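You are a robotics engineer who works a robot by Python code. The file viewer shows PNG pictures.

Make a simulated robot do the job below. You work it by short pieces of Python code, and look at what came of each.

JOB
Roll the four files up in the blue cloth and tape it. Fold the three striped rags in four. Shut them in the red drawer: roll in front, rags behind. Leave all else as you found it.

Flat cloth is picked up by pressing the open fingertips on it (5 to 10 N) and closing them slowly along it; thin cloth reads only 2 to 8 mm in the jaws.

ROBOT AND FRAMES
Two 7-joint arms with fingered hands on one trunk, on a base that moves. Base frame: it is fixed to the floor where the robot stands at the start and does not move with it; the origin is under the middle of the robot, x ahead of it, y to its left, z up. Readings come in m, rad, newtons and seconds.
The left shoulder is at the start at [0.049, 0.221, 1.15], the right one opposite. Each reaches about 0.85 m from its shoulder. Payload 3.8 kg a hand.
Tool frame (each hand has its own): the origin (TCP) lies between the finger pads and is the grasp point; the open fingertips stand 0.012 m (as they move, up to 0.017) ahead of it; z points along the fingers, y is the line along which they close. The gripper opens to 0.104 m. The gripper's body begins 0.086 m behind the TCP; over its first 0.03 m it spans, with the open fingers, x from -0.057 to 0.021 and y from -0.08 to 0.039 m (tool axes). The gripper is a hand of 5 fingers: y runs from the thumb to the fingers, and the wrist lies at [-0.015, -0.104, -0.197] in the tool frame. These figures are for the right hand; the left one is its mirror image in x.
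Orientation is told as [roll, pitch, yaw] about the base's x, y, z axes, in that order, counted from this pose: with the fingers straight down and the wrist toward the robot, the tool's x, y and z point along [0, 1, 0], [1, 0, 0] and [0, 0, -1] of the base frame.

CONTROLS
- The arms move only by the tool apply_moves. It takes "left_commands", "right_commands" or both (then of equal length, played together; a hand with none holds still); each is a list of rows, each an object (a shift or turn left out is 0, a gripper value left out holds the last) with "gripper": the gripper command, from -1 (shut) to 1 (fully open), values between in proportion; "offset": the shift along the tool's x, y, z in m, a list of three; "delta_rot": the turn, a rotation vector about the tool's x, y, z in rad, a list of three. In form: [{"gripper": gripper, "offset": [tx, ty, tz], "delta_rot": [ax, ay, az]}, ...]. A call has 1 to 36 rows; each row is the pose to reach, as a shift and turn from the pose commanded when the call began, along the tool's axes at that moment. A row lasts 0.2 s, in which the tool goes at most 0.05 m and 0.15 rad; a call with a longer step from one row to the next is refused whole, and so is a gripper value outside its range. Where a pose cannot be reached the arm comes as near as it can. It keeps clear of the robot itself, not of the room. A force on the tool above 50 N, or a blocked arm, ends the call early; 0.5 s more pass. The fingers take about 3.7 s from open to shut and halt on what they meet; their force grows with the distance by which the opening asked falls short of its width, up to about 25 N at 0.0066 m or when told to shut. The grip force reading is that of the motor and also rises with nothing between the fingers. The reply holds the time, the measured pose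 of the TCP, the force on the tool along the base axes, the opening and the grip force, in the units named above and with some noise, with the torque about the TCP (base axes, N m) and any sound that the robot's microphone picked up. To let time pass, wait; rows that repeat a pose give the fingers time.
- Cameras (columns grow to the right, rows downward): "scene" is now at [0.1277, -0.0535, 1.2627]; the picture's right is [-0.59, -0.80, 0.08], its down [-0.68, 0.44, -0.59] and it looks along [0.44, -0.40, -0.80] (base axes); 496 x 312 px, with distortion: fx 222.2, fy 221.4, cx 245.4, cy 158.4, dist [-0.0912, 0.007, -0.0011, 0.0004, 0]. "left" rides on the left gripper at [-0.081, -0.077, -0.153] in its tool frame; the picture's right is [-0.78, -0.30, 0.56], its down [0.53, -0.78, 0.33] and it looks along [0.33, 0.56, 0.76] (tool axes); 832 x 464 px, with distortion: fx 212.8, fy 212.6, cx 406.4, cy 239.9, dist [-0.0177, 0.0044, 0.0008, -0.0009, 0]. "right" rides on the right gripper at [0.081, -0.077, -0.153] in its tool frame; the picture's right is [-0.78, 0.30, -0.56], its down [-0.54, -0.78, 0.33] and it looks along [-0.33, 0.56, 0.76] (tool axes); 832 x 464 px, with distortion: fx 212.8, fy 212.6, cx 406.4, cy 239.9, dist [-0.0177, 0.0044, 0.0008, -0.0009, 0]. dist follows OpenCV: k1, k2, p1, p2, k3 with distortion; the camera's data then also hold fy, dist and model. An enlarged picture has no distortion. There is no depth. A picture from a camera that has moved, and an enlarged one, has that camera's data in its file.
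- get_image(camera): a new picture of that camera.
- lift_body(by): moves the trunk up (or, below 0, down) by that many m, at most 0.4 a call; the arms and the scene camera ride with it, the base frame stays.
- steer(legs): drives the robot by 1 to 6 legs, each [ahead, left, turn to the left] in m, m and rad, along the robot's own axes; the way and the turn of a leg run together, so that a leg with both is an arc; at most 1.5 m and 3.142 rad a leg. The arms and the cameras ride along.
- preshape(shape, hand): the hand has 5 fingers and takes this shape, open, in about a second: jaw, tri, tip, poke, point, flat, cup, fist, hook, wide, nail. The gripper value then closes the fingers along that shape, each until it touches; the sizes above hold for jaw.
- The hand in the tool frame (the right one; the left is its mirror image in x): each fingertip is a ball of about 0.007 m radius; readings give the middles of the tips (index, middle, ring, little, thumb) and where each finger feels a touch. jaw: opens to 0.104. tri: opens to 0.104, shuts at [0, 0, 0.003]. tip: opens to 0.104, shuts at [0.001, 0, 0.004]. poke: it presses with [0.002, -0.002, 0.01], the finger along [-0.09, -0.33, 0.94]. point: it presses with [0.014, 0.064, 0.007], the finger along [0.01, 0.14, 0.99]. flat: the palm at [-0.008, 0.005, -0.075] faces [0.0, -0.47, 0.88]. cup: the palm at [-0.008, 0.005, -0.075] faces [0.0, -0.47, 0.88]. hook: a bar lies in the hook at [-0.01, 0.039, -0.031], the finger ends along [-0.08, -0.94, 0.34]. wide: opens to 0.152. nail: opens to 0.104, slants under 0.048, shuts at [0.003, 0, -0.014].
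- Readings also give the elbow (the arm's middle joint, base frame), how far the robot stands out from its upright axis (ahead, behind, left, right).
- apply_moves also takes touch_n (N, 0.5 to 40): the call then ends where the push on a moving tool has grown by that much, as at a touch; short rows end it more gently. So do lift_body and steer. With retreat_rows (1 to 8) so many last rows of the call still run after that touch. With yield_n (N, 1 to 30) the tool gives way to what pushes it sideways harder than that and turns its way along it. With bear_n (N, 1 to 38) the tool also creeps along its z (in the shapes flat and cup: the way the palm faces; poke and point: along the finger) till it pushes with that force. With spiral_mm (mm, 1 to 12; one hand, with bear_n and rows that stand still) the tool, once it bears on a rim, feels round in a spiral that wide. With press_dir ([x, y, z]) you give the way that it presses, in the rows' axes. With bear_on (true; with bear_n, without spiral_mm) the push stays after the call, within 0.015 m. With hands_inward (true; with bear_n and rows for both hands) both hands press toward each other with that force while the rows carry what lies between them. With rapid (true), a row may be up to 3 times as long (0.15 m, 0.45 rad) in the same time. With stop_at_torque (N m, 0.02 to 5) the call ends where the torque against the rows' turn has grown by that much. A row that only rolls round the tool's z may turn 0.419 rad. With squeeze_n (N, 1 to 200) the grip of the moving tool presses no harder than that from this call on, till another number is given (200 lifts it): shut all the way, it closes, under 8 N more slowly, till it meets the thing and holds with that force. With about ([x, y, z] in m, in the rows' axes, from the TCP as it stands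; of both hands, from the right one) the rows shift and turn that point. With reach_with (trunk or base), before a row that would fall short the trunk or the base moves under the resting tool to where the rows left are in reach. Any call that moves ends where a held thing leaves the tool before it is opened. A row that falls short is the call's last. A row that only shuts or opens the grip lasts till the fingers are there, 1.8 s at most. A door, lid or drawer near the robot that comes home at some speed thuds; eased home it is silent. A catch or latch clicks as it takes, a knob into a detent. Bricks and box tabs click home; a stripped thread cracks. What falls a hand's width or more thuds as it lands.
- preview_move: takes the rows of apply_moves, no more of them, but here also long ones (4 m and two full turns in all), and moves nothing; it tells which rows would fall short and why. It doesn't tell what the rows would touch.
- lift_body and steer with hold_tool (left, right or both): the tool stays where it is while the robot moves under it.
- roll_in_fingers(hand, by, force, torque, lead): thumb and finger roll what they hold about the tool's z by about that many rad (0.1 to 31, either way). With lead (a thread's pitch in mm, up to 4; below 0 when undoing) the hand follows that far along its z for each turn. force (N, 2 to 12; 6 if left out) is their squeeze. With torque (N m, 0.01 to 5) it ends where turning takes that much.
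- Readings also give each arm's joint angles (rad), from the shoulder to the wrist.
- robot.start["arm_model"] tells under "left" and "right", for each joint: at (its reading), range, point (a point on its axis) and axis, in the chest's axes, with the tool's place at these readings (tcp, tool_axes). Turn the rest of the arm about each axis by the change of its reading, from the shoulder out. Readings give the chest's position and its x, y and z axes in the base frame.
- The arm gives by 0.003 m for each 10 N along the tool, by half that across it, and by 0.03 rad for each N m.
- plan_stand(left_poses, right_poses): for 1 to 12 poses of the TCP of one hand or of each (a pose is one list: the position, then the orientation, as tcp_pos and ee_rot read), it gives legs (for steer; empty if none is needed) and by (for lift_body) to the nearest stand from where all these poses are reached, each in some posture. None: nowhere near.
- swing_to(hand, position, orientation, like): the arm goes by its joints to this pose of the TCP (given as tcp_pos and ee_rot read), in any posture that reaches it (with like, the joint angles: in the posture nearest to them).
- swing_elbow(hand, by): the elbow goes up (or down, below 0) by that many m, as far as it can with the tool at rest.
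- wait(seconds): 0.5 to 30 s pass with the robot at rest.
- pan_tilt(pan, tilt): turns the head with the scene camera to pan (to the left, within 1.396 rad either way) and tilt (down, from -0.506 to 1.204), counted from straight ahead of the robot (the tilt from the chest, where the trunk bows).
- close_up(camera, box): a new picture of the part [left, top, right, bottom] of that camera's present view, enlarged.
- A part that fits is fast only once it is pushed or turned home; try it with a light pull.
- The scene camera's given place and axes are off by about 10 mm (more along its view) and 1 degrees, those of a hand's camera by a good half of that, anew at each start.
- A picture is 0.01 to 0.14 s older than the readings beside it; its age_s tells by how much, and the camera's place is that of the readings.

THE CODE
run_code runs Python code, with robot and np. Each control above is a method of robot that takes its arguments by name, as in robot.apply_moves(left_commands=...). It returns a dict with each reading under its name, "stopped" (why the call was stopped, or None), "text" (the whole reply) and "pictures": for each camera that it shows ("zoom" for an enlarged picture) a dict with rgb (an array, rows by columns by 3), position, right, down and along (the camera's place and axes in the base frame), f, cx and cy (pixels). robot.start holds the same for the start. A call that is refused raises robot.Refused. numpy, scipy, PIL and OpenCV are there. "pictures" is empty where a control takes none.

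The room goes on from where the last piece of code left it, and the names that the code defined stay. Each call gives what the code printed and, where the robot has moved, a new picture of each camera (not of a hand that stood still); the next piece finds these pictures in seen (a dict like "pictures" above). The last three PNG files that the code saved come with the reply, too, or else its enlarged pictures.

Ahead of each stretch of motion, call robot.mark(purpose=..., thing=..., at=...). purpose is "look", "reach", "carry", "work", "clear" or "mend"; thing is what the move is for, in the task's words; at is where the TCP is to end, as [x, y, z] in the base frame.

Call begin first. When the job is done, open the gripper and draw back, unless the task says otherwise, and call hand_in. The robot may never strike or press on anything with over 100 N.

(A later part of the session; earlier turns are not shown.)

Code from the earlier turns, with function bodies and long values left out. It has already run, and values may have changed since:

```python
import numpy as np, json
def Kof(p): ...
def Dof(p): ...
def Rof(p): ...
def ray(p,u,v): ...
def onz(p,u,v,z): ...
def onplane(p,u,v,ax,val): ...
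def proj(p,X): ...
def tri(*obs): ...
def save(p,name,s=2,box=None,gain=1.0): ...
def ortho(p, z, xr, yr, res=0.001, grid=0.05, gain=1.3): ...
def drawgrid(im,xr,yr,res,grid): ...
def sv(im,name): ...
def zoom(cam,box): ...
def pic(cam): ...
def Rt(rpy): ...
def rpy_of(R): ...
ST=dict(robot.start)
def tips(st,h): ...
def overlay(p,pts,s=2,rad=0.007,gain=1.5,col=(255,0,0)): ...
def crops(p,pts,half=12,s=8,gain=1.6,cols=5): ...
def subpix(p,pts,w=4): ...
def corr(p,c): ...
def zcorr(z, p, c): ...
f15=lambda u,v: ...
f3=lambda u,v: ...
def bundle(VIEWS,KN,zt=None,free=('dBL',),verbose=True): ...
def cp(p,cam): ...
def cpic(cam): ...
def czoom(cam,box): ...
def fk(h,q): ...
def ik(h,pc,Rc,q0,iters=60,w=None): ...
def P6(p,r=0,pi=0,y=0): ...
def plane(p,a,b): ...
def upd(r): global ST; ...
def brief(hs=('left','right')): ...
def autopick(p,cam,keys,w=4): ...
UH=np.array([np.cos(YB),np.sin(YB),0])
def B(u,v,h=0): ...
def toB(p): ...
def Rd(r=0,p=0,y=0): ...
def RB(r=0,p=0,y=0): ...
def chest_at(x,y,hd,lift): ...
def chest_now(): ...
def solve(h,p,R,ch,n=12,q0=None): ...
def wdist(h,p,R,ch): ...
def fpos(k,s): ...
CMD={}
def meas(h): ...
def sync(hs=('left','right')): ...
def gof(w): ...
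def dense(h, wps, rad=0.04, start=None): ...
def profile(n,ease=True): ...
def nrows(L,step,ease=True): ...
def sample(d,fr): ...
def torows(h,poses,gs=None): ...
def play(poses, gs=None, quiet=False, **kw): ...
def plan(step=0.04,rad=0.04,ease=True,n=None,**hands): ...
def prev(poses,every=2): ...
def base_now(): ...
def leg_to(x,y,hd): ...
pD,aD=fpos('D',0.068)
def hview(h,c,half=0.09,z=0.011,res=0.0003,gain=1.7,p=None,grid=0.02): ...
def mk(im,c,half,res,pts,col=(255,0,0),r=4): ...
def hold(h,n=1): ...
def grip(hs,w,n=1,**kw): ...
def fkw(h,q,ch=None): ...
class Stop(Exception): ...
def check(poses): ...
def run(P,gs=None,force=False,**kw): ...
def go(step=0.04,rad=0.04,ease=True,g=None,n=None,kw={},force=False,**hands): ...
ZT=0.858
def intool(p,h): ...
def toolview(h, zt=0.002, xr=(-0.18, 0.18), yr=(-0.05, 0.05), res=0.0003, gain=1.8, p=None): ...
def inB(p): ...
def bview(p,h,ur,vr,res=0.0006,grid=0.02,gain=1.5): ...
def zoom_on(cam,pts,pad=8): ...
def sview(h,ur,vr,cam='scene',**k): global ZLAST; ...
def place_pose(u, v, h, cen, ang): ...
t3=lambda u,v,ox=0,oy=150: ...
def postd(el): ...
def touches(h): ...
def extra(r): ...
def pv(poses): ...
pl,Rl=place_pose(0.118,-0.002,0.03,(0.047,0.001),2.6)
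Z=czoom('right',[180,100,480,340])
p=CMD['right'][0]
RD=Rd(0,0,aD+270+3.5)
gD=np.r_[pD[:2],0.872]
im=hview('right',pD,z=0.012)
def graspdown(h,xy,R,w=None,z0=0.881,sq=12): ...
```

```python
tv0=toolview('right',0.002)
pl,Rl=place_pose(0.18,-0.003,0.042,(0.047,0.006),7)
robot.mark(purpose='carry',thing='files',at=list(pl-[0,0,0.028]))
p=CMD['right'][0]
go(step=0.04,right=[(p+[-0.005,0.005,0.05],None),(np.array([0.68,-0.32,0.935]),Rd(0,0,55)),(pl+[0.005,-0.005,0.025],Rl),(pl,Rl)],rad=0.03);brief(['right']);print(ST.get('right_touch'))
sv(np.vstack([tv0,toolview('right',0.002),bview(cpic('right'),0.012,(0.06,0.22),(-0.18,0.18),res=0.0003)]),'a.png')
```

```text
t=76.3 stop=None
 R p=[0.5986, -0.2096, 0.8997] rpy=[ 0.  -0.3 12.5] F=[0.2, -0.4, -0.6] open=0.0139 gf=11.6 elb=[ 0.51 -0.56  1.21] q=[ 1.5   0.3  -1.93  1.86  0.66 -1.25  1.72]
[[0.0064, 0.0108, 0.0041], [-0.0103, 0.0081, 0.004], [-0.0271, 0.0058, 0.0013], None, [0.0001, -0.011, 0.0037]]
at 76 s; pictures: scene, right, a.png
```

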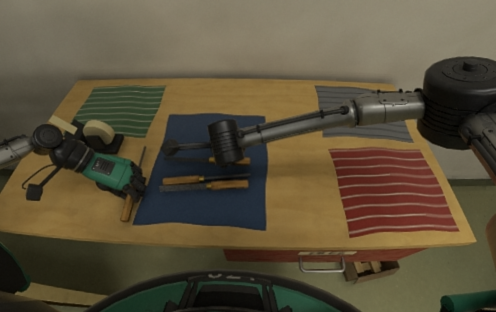

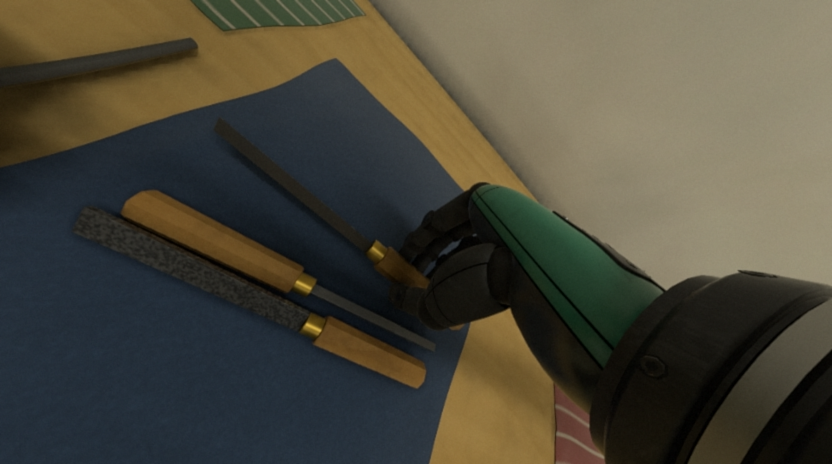

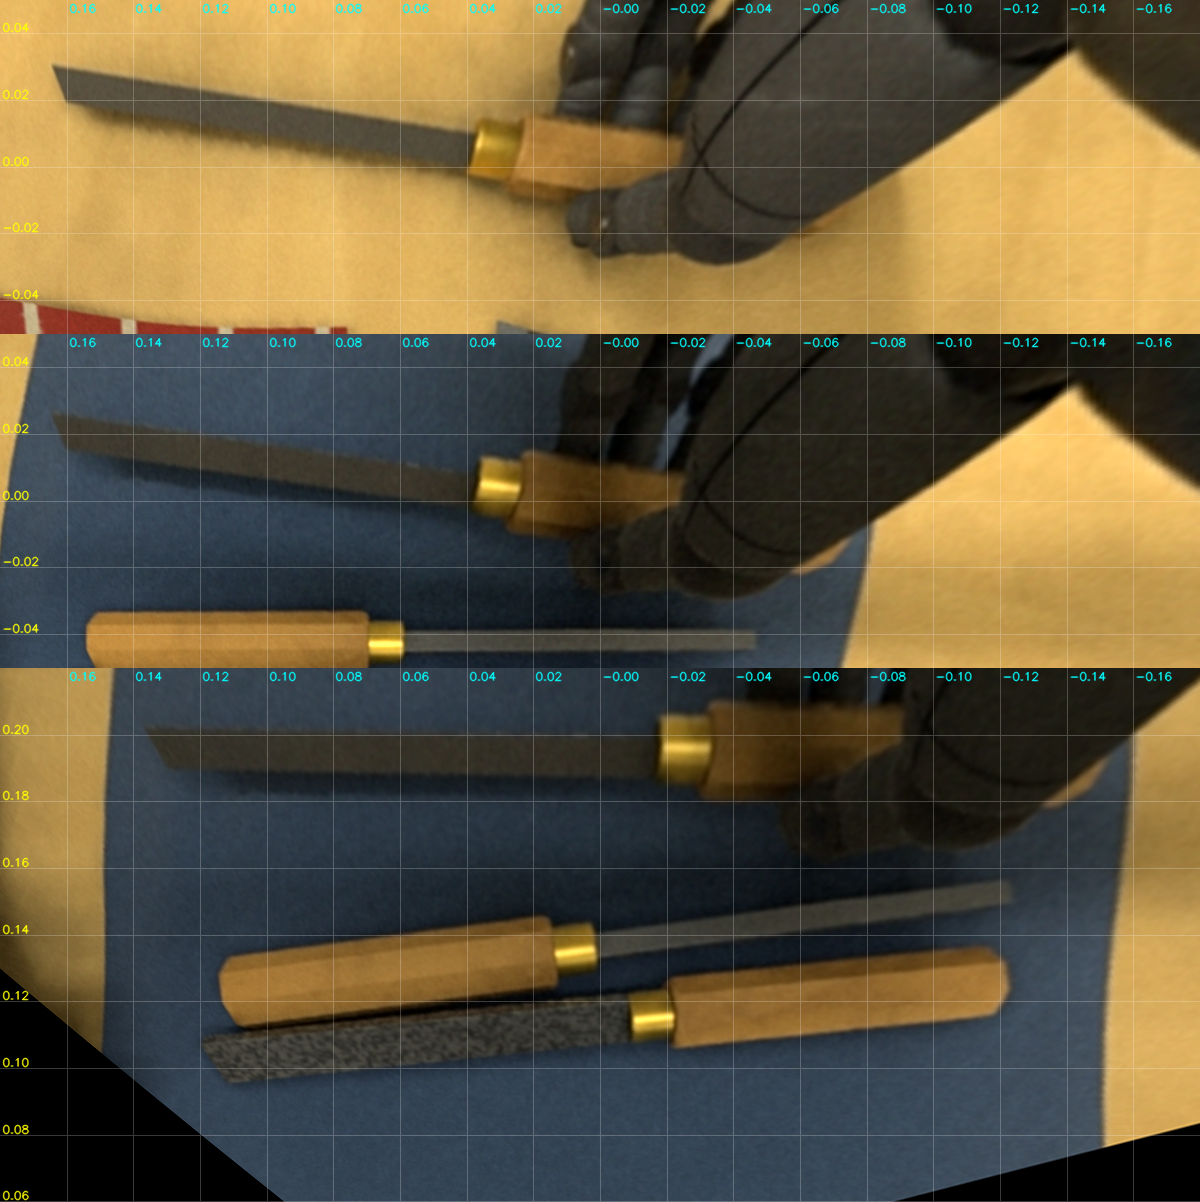

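```python
pl,Rl=place_pose(0.177,-0.002,0.024,(0.047,0.005),8)
go(step=0.012,right=[(pl,Rl)])
r=go(step=0.003,right=[(pl-[0,0,0.014],Rl)],ease=False,kw=dict(touch_n=1.5));brief(['right'])
p=CMD['right'][0]
robot.mark(purpose='work',thing='files (draw together)',at=list(B(0.142,-0.052,0.016)))
r=run({'right':[(p+UH*d+[0,0,0.001],Rl) for d in(0.002,0.004,0.005)]},{'right':[gof(w) for w in(0.019,0.024,0.026)]})
Rg=RB(0,0,5)
P=plan(n=12,right=[(p+UH*0.005+[0,0,0.034],Rl),(B(0.15,-0.052,0.052),Rg)],rad=0.008)
r=run(P,{'right':[gof(0.03)]*2+[gof(0.096)]*10});brief(['right'])
sv(bview(cpic('right'),0.012,(0.06,0.24),(-0.18,0.18),res=0.0003),'a.png');print([toB(t) for t in tips(ST,'right')])
```

```text
> stopped in row 5 (right hand): the force on the tool changed by as much as was asked; the commanded pose now lies on the row's line, as far along as the tool got
t=78.7 stop=stopped in row 5 (right hand): the force on the tool changed by as much as was asked; the commanded pose now lies on the row's line, as far along as the tool got
 R p=[0.5976, -0.2086, 0.8729] rpy=[ 0.  -0.1 13.3] F=[0.1, -0.2, -0.4] open=0.0138 gf=12.3 elb=[ 0.51 -0.55  1.2 ] q=[ 1.45  0.29 -1.95  1.81  0.6  -1.22  1.72]
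t=82.5 stop=None
 R p=[0.5687, -0.2153, 0.9097] rpy=[ 0.2  0.1 10.3] F=[0.3, -0.3, -0.2] open=0.0945 gf=0.0 elb=[ 0.51 -0.56  1.21] q=[ 1.5   0.32 -1.9   1.96  0.66 -1.36  1.79]
[array([ 0.2029, -0.0413,  0.0484]), array([ 0.205 , -0.059 ,  0.0478]), array([ 0.2062, -0.0754,  0.0515]), array([ 0.2059, -0.0907,  0.0682]), array([ 0.0935, -0.0577,  0.0491])]
at 83 s; pictures: scene, right, a.png
```

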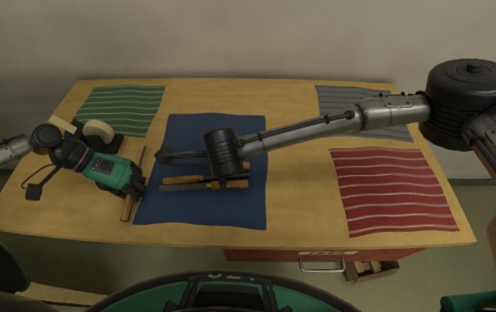

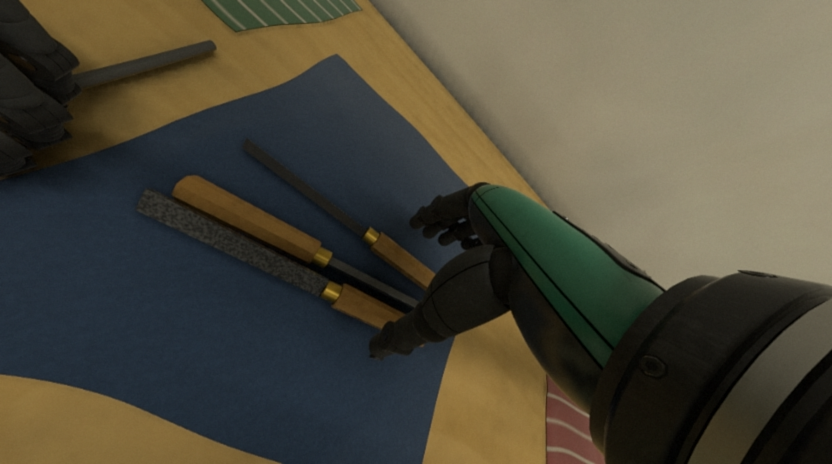

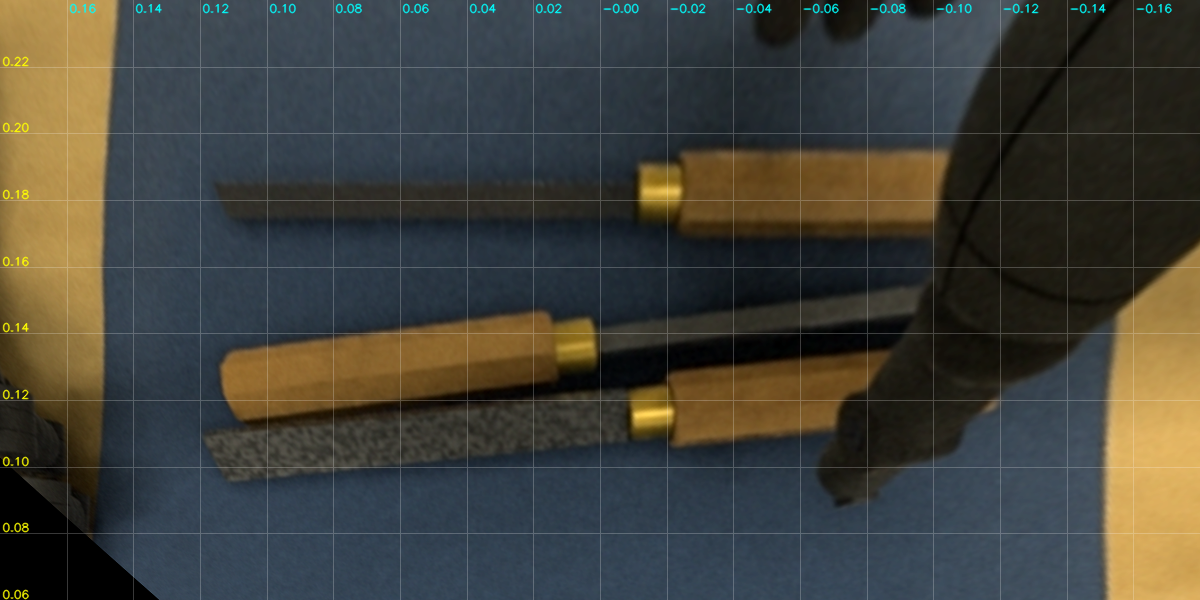

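```python
hz=0.8752-ZT
go(step=0.015,right=[(B(0.151,-0.052,hz),Rg)])
n=10;ws=np.linspace(0.09,0.046,n);us=np.linspace(0.149,0.131,n)
r=run({'right':[(B(u,-0.052,hz),Rg) for u in us]+[(B(us[-1],-0.052,hz),Rg)]*2},{'right':[gof(w) for w in ws]+[gof(0.044)]*2},squeeze_n=3);brief(['right']);print(ST.get('right_touch'))
sv(bview(cpic('right'),0.012,(0.06,0.24),(-0.18,0.18),res=0.0003),'a.png')
```

```text
> left_mean force: [-0.1, 0.22, -0.04]
  > right_mean force: [0.76, -0.04, 0.32]
t=87.1 stop=None
 R p=[0.5507, -0.2164, 0.8747] rpy=[ 0.1  0.2 10.3] F=[0.9, 0.0, 0.5] open=0.0451 gf=0.1 elb=[ 0.51 -0.55  1.19] q=[ 1.43  0.29 -1.96  1.95  0.56 -1.36  1.85]
[[0.0063, 0.0247, 0.0049], [-0.0101, 0.0243, 0.0049], [-0.0273, 0.0219, 0.0024], None, [0.0, -0.0243, 0.0026]]
at 87 s; pictures: scene, right, a.png
```

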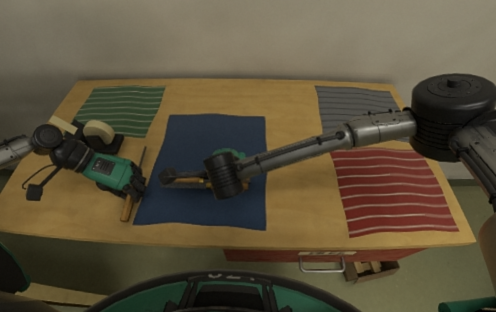

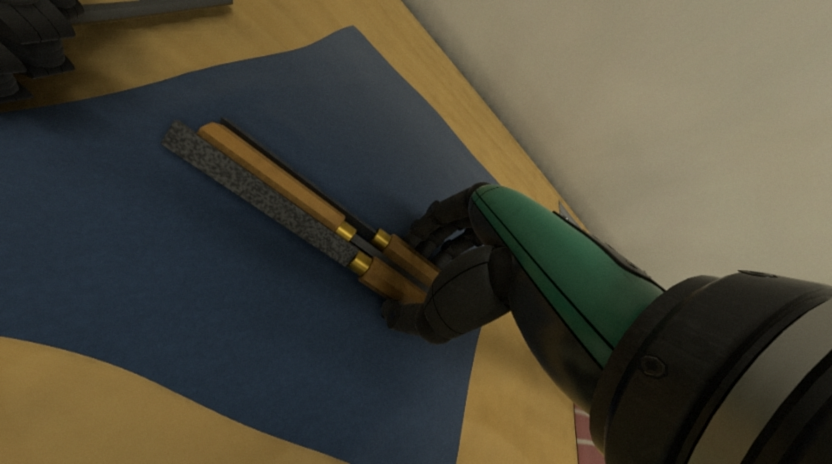

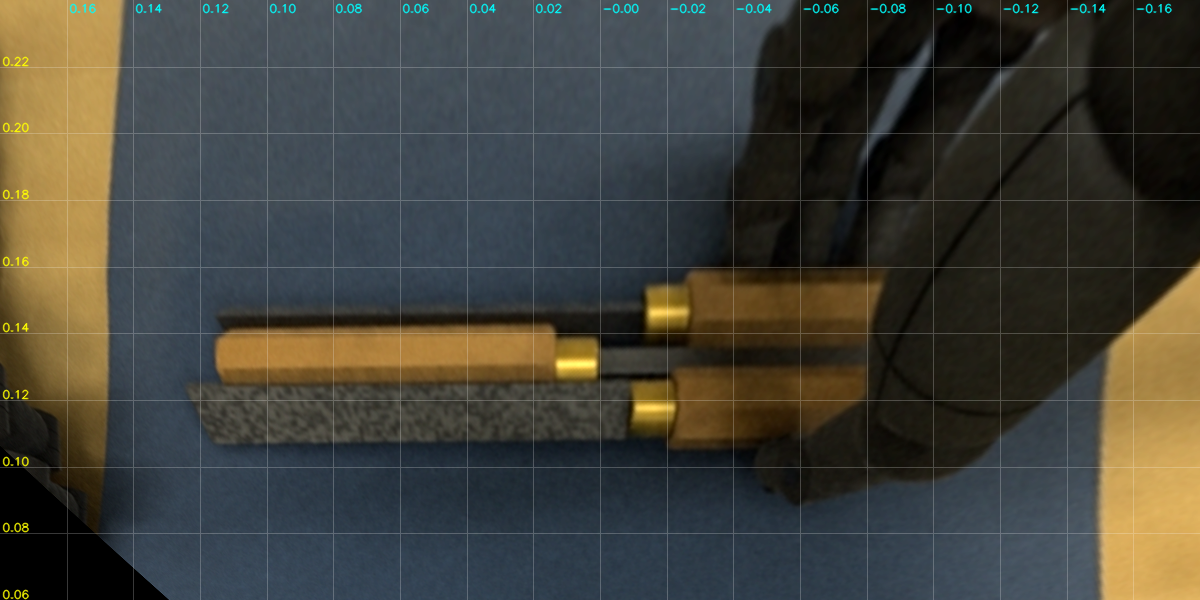

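```python
robot.mark(purpose='clear',thing='files',at=list(B(0.12,-0.31,0.08)))
grip('right',0.057)
p=CMD['right'][0];pL=CMD['left'][0]
go(step=0.04,right=[(p+[0,0,0.05],None),(B(0.12,-0.31,0.085),RB(0,0,5))],left=[(pL+[0,0,0.06],None)],g={'right':0.05},rad=0.025)
pl,Rl=place_pose(0.132,-0.007,0.062,(0.052,-0.008),-9)
robot.mark(purpose='carry',thing='files',at=list(pl-[0,0,0.03]))
go(step=0.04,left=[(pl+[-0.02,0.06,0.02],Rd(0,0,-25)),(pl,Rl)],rad=0.03);brief();print(ST.get('left_touch'),postd(ST['left_elbow']))
sv(np.vstack([toolview('left',0.002),bview(cpic('left'),0.012,(0.06,0.22),(-0.18,0.18),res=0.0003,gain=2)]),'a.png')
```

```text
> left_mean force: [-0.1, 0.21, -0.03]
  > right_mean force: [0.34, -0.02, -0.02]
t=93.8 stop=None
 L p=[0.552, -0.2257, 0.9213] rpy=[-0.3 -0.2 -3.7] F=[-0.1, 0.0, -0.8] open=0.0148 gf=11.9 elb=[0.28 0.07 1.02] q=[ 0.44  0.57 -0.93  2.25  0.17 -1.55  0.92]
 R p=[0.5634, -0.4746, 0.9427] rpy=[ 0.1  0.2 10.3] F=[0.0, -0.1, -0.2] open=0.0502 gf=0.1 elb=[ 0.34 -0.79  1.25] q=[ 1.72  1.36 -2.13  2.45  0.56 -1.02  1.34]
[[-0.0074, 0.0098, 0.0043], [0.0099, 0.0074, 0.0034], [0.0272, 0.0064, 0.0004], None, [0.0014, -0.0104, 0.0026]] 0.2652425493769806
at 94 s; pictures: scene, right, left, a.png
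```

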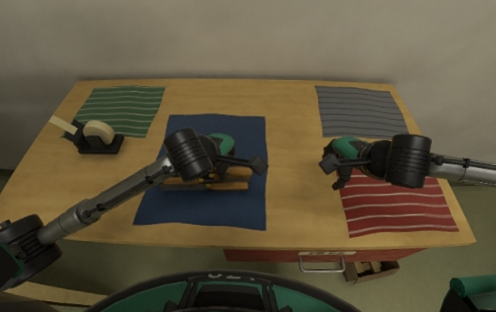

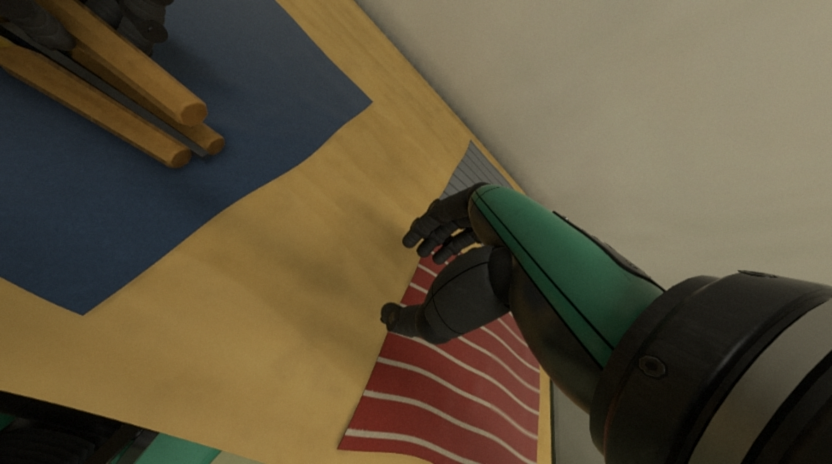

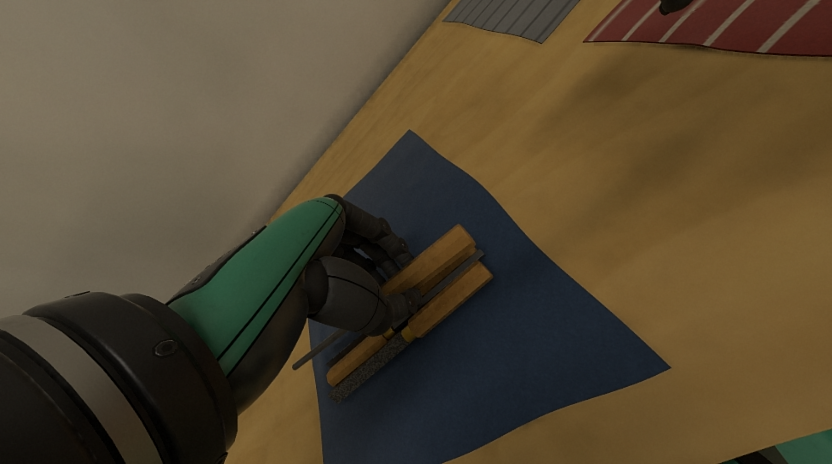

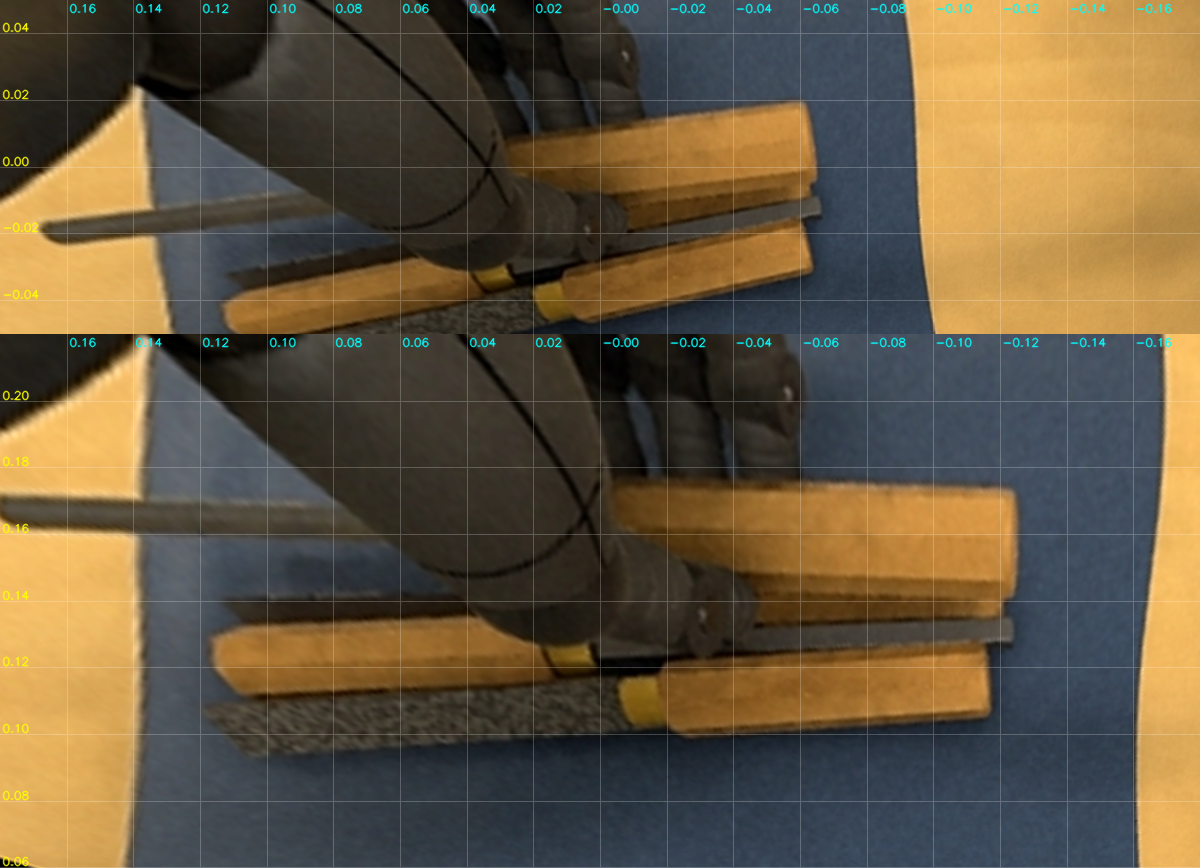

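```python
pl,Rl=place_pose(0.1265,-0.004,0.042,(0.052,-0.006),-4.6)
go(step=0.012,left=[(pl,Rl)])
r=go(step=0.002,left=[(pl-[0,0,0.016],Rl)],ease=False,kw=dict(touch_n=1.2));brief(['left']);print(toB(CMD['left'][0]))
Z=czoom('right',[0,0,300,200]);save(Z,'a.png',1.5,gain=2)
```

```text
> stopped in row 8 (left hand): the force on the tool changed by as much as was asked; the commanded pose now lies on the row's line, as far along as the tool got
t=96.5 stop=stopped in row 8 (left hand): the force on the tool changed by as much as was asked; the commanded pose now lies on the row's line, as far along as the tool got
 L p=[0.5484, -0.2217, 0.8907] rpy=[-0.2 -0.1  0.5] F=[-0.3, 0.6, 1.1] open=0.0148 gf=12.1 elb=[0.27 0.07 1.02] q=[ 0.4   0.58 -0.97  2.2   0.09 -1.52  1.01]
[ 0.1282 -0.0572  0.0327]
at 97 s; pictures: scene, left, a.png
```

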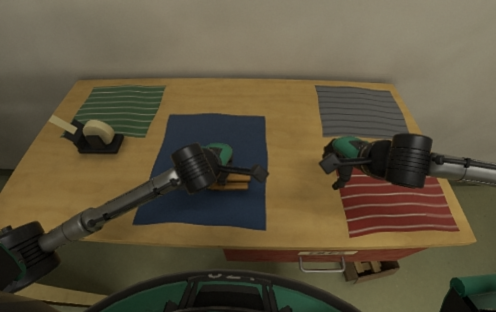

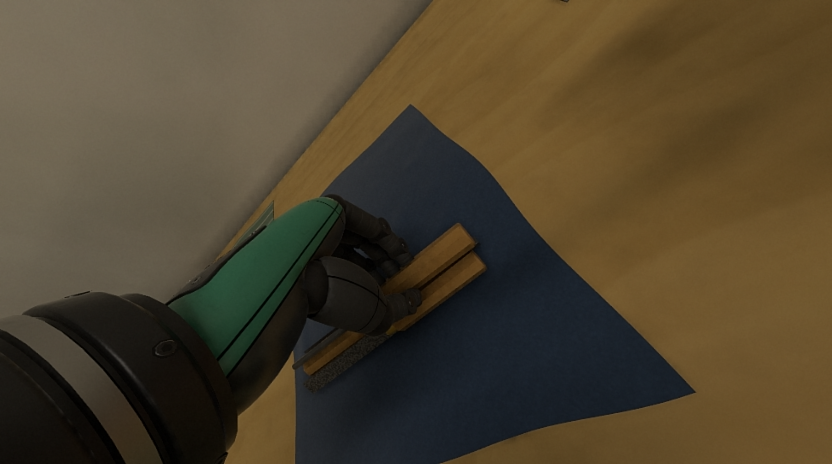

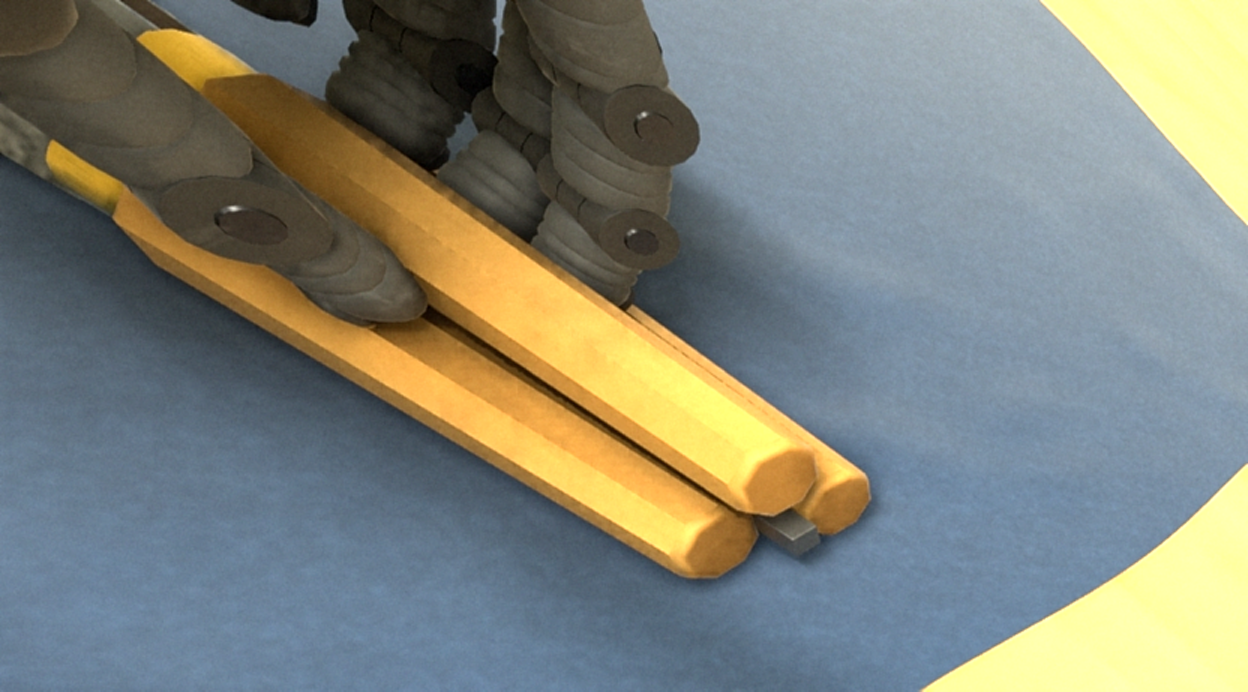

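```python
robot.mark(purpose='clear',thing='files',at=list(B(0.08,0.11,0.08)))
p=CMD['left'][0]
r=run({'left':[(p+[0,0,d],Rl) for d in(0.0015,0.002,0.002,0.002)]},{'left':[gof(w) for w in(0.015,0.019,0.023,0.026)]})
go(step=0.04,left=[(p+[0,0,0.045],None),(B(0.085,0.115,0.085),RB(0,0,0))],g={'left':0.03},rad=0.02);brief();
sv(np.vstack([bview(cpic('left'),0.012,(-0.02,0.2),(-0.2,0.2),res=0.0004,gain=2),bview(cpic('right'),0.012,(-0.02,0.2),(-0.2,0.2),res=0.0004,gain=1.6)]),'b.png')
Z=czoom('right',[0,0,300,200]);save(Z,'a.png',1.5,gain=2)
```

```text
> left_mean force: [-0.2, 0.14, 0.03]
  > right_mean force: [0.11, -0.01, -0.16]
PREVIEW 8 rows: ['left hand would fall short: row 6, 7, 8 (row 6: joint 4 at its end (1 is at the shoulder); short by 0.019 m and 0.0 rad; the last pose is in reach with the trunk moved by 0.05 m; with reach_with the robot looks for a place from which the rows are in reach)']
Traceback (most recent call last):
  File "code50", line 4, in <module>
    go(step=0.04,left=[(p+[0,0,0.045],None),(B(0.085,0.115,0.085),RB(0,0,0))],g={'left':0.03},rad=0.02);brief();
    ~~^^^^^^^^^^^^^^^^^^^^^^^^^^^^^^^^^^^^^^^^^^^^^^^^^^^^^^^^^^^^^^^^^^^^^^^^^^^^^^^^^^^^^^^^^^^^^^^^^
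  File "code22", line 19, in go
    return run(P,{h:[gof(w)]*n for h,w in (g or {}).items()},force,**kw)
  File "code22", line 13, in run
    if not check(P) and not force: raise Stop('preview')
                                   ^^^^^^^^^^^^^^^^^^^^^
Stop: preview
at 98 s; pictures: scene, left
```

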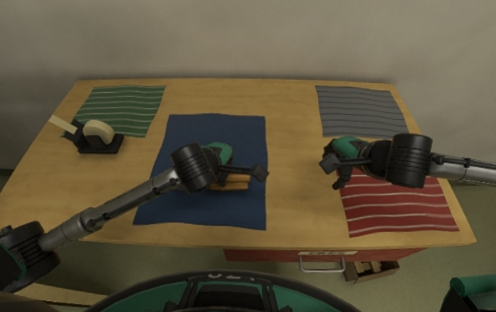

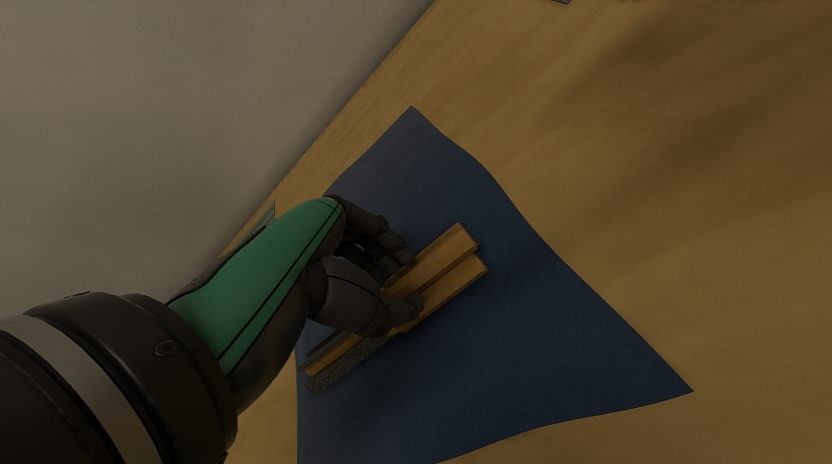

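```python
go(step=0.04,left=[(p+[0,0,0.045],None),(B(0.135,0.06,0.085),RB(0,0,0))],g={'left':0.03},rad=0.02)
robot.mark(purpose='reach',thing='blue cloth',at=list(B(0.03,0.11,0.05)))
r=upd(robot.steer(legs=[[-0.06,0.0,0.0]]));extra(r);sync();print(base_now(),toB(np.r_[base_now()[:2],0]));brief()
sv(np.vstack([bview(cpic('left'),0.012,(-0.02,0.2),(-0.2,0.2),res=0.0004,gain=2),bview(cpic('right'),0.012,(-0.02,0.2),(-0.2,0.2),res=0.0004,gain=1.6)]),'b.png')
Z=czoom('right',[0,0,330,200]);save(Z,'a.png',1.5,gain=2)
```

```text
[ 0.1188 -0.3105  0.091 ] [-0.3078 -0.1059 -0.858 ]
t=101.4 stop=None
 L p=[0.4854, -0.1104, 0.943] rpy=[ 0.  -0.3  5.1] F=[0.0, 0.3, 0.6] open=0.0275 gf=0.1 elb=[0.17 0.14 1.08] q=[ 0.29  0.93 -0.64  2.4   0.36 -1.46  0.99]
 R p=[0.504, -0.4804, 0.943] rpy=[ 0.1  0.1 10.3] F=[0.3, 0.1, -0.1] open=0.0503 gf=0.2 elb=[ 0.28 -0.8   1.25] q=[ 1.72  1.36 -2.13  2.45  0.56 -1.02  1.34]
at 101 s; pictures: scene, right, left, b.png, a.png
```

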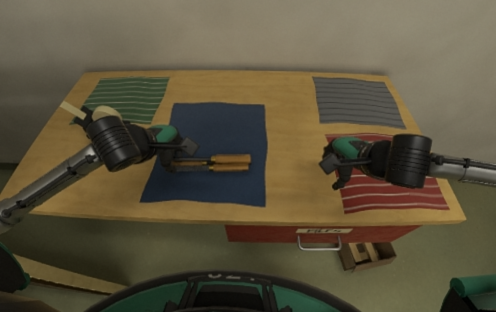

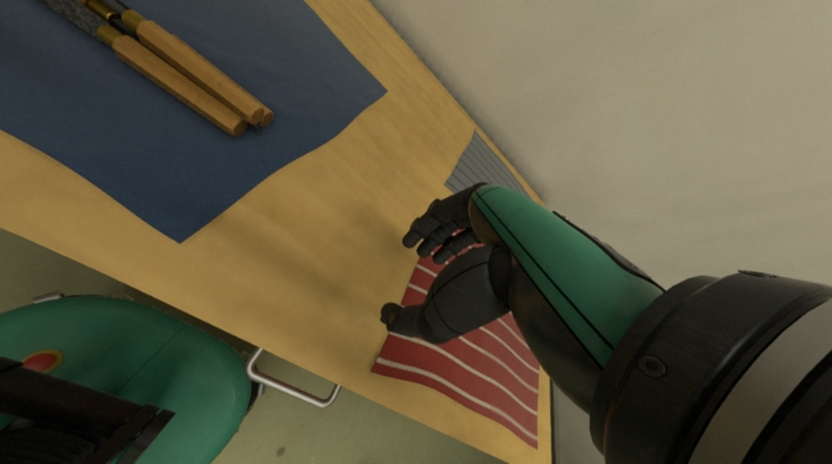

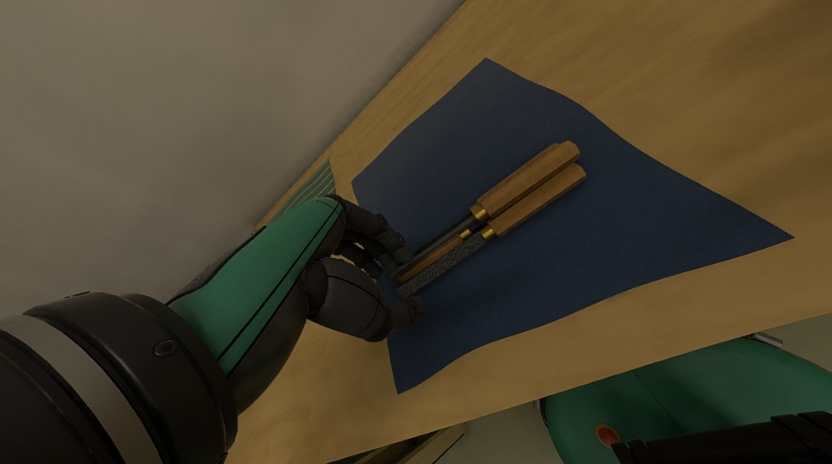

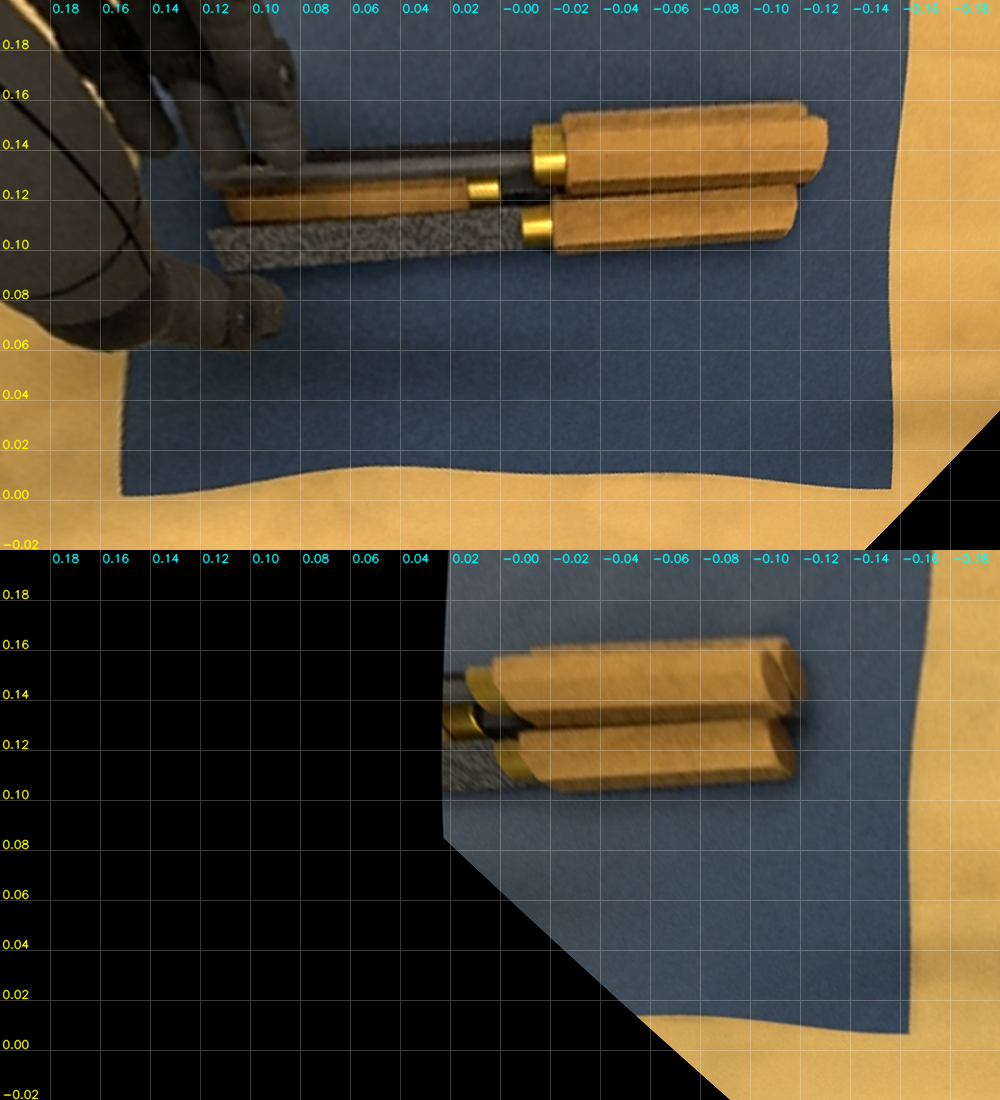

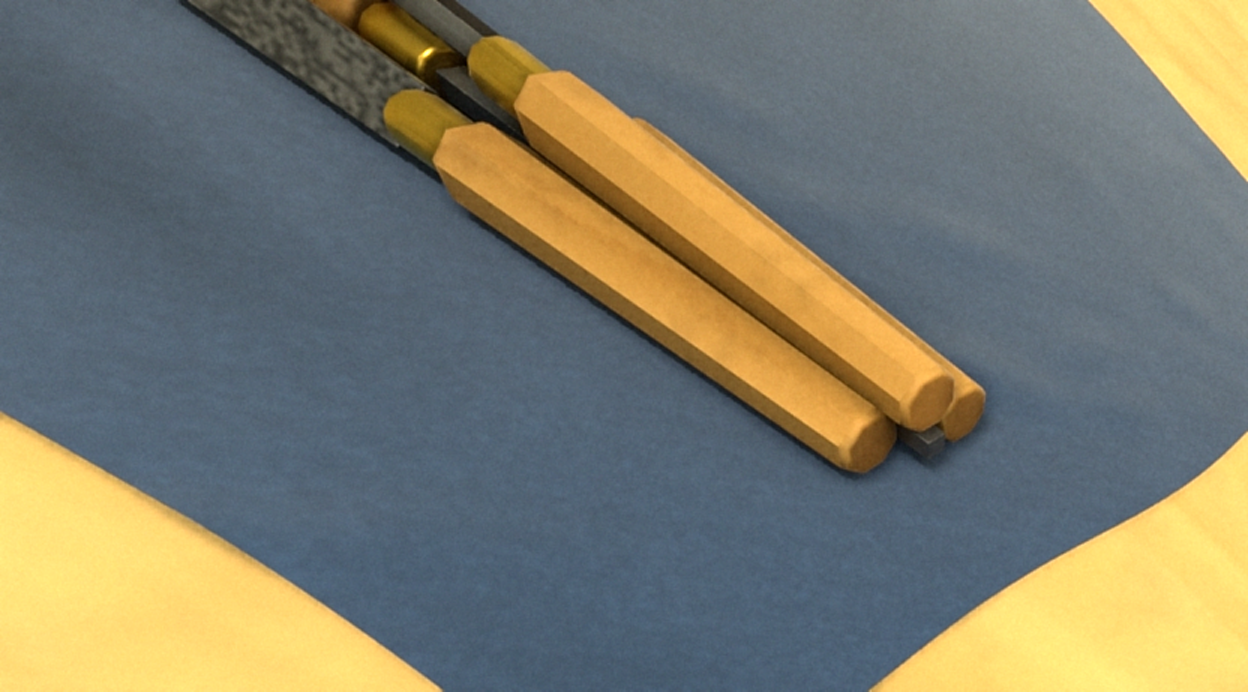

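```python
R00=RB(0,0,0)
pL=B(0.028,0.108,0.017);pR=B(0.033,-0.121,0.019)
robot.mark(purpose='reach',thing='blue cloth',at=list(pL))
go(step=0.035,left=[(pL+[0,0,0.04],R00),(pL,R00)],right=[(pR+[0,-0.03,0.05],R00),(pR+[0,0,0.025],R00),(pR,R00)],g={'left':0.031,'right':0.031},rad=0.02);brief()
r=play({'left':hold('left',6),'right':hold('right',6)},bear_n=6);brief();print(ST.get('left_touch'),ST.get('right_touch'))
def hz2(name='a.png',box=[300,200,510,370],gl=2.4,gr=2.0):
    a=czoom('left',box);b=czoom('right',box)
    sv(np.vstack([np.clip(a['rgb']*gl,0,255).astype(np.uint8),np.clip(b['rgb']*gr,0,255).astype(np.uint8)]),name)
hz2()
```

```text
t=103.7 stop=None
 L p=[0.4345, -0.0664, 0.8748] rpy=[0.  0.1 5.2] F=[-0.1, 0.2, 0.1] open=0.0289 gf=0.1 elb=[0.11 0.18 1.13] q=[-0.05  1.2  -0.58  2.42  0.23 -1.14  1.15]
 R p=[0.4597, -0.294, 0.8764] rpy=[0.1 0.2 5.5] F=[0.0, -0.1, 0.0] open=0.0326 gf=0.2 elb=[ 0.44 -0.62  1.19] q=[ 1.41  0.5  -2.01  2.2   0.46 -1.46  1.95]
  > left_mean force: [-0.27, 0.73, 4.28]
  > right_mean force: [-0.1, -0.53, 4.43]
t=105.4 stop=None
 L p=[0.4345, -0.0667, 0.8693] rpy=[ 0.  -0.1  5.1] F=[-0.1, 1.0, 6.8] open=0.0309 gf=0.1 elb=[0.11 0.18 1.13] q=[-0.05  1.18 -0.59  2.4   0.21 -1.13  1.15]
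 R p=[0.4595, -0.2931, 0.8717] rpy=[0.2 0.  5.6] F=[-0.4, 0.0, 7.8] open=0.0286 gf=0.9 elb=[ 0.43 -0.62  1.18] q=[ 1.4   0.5  -2.01  2.18  0.45 -1.46  1.95]
[None, None, None, None, [-0.0029, -0.0265, 0.0126]] [[0.0096, 0.0214, 0.0119], None, None, None, [0.0042, -0.0251, 0.0121]]
at 105 s; pictures: scene, right, left, a.png
```

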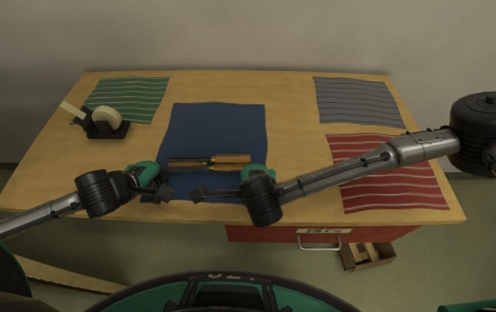

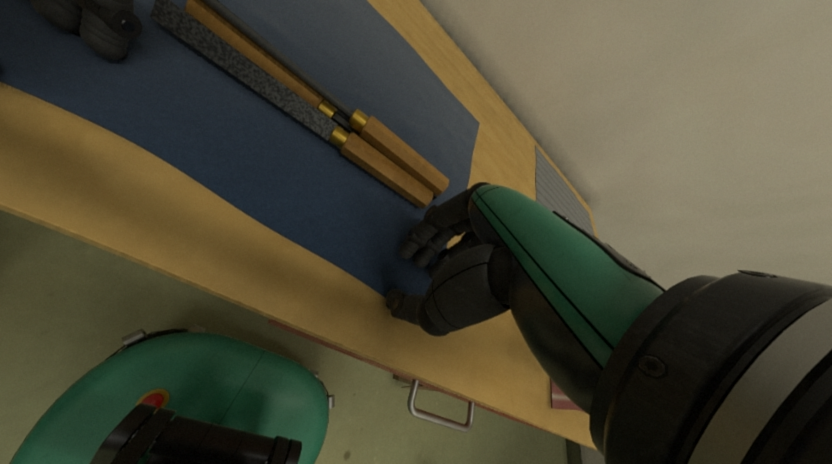

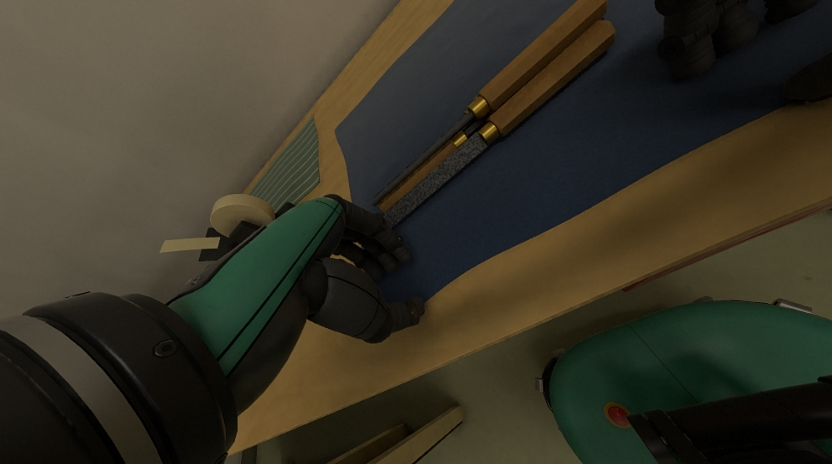

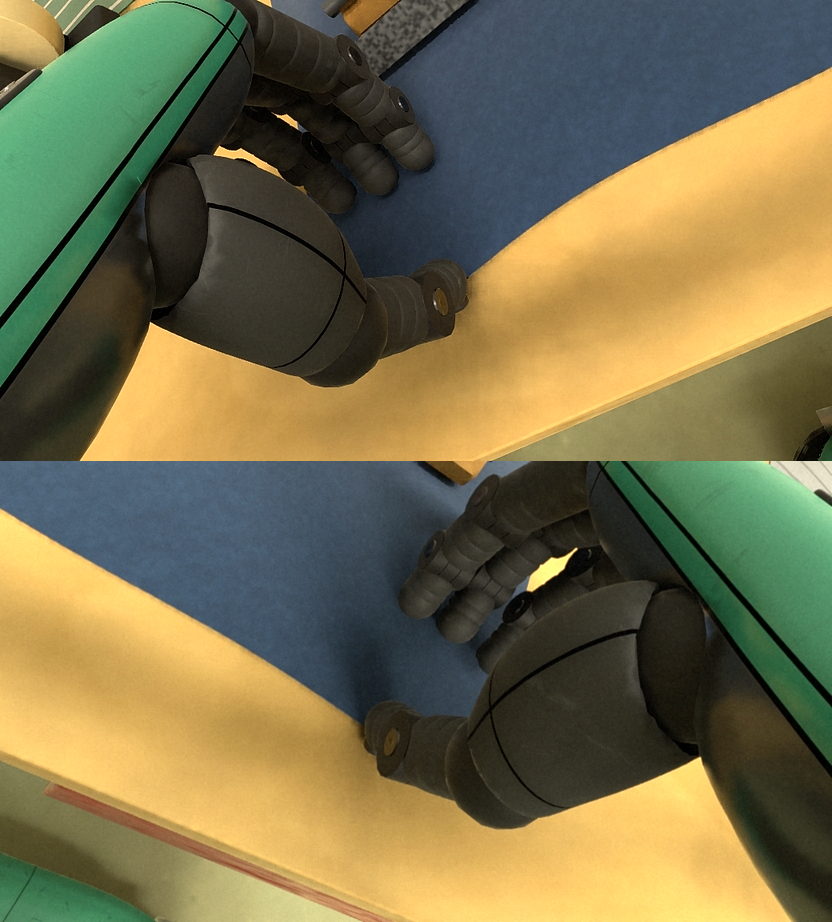

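```python
def pinch(hs,w0,R,dirn,force=6,sq=15,pre=2,dw=0.004,shift=0.5):
    # close from w0; the TCP moves along dirn by `shift` of the closing so that one side stays put
    ws=list(np.arange(w0-dw,0.001,-dw))+[0.0]
    P={};G={}
    for h in hs:
        p=CMD[h][0];Rh=R[h] if isinstance(R,dict) else R;d=dirn[h] if isinstance(dirn,dict) else dirn
        P[h]=[(p,Rh)]*pre+[(p+d*shift*(w0-max(w,0.003)),Rh) for w in ws]
        P[h]+=[P[h][-1]]*2;G[h]=[None]*pre+[gof(w) for w in ws]+[-1,-1]
    r=play(P,G,bear_n=force,squeeze_n=sq);brief(hs)
    for h in hs: print(ST.get(h+'_touch'),toB(CMD[h][0]))
    return r
robot.mark(purpose='work',thing='blue cloth (pinch the near edge)',at=list(B(0.045,0.108,0.012)))
r=pinch(['left','right'],0.03,RB(0,1.5,0),UH,pre=3)
hz2()
```

```text
> stopped in row 11 (right hand): the held thing left the tool; the commanded pose is now the measured one
t=108.1 stop=stopped in row 11 (right hand): the held thing left the tool; the commanded pose is now the measured one
 L p=[0.4474, -0.0654, 0.8681] rpy=[-0.1  1.4  5.1] F=[-0.3, 0.3, 2.1] open=0.0077 gf=15.3 elb=[0.12 0.17 1.12] q=[ 0.    1.14 -0.6   2.36  0.28 -1.15  1.09]
 R p=[0.4729, -0.2924, 0.8702] rpy=[-0.2  1.5  5.6] F=[-0.2, 0.3, 1.6] open=0.0094 gf=14.7 elb=[ 0.44 -0.62  1.18] q=[ 1.4   0.5  -1.99  2.14  0.5  -1.42  1.9 ]
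[None, None, None, None, [-0.0029, -0.0265, 0.0126]] [0.042  0.1078 0.0101]
[[0.0096, 0.0214, 0.0119], None, None, None, [0.0042, -0.0251, 0.0121]] [ 0.0465 -0.1206  0.0122]
at 110 s; pictures: scene, right, left, a.png
```

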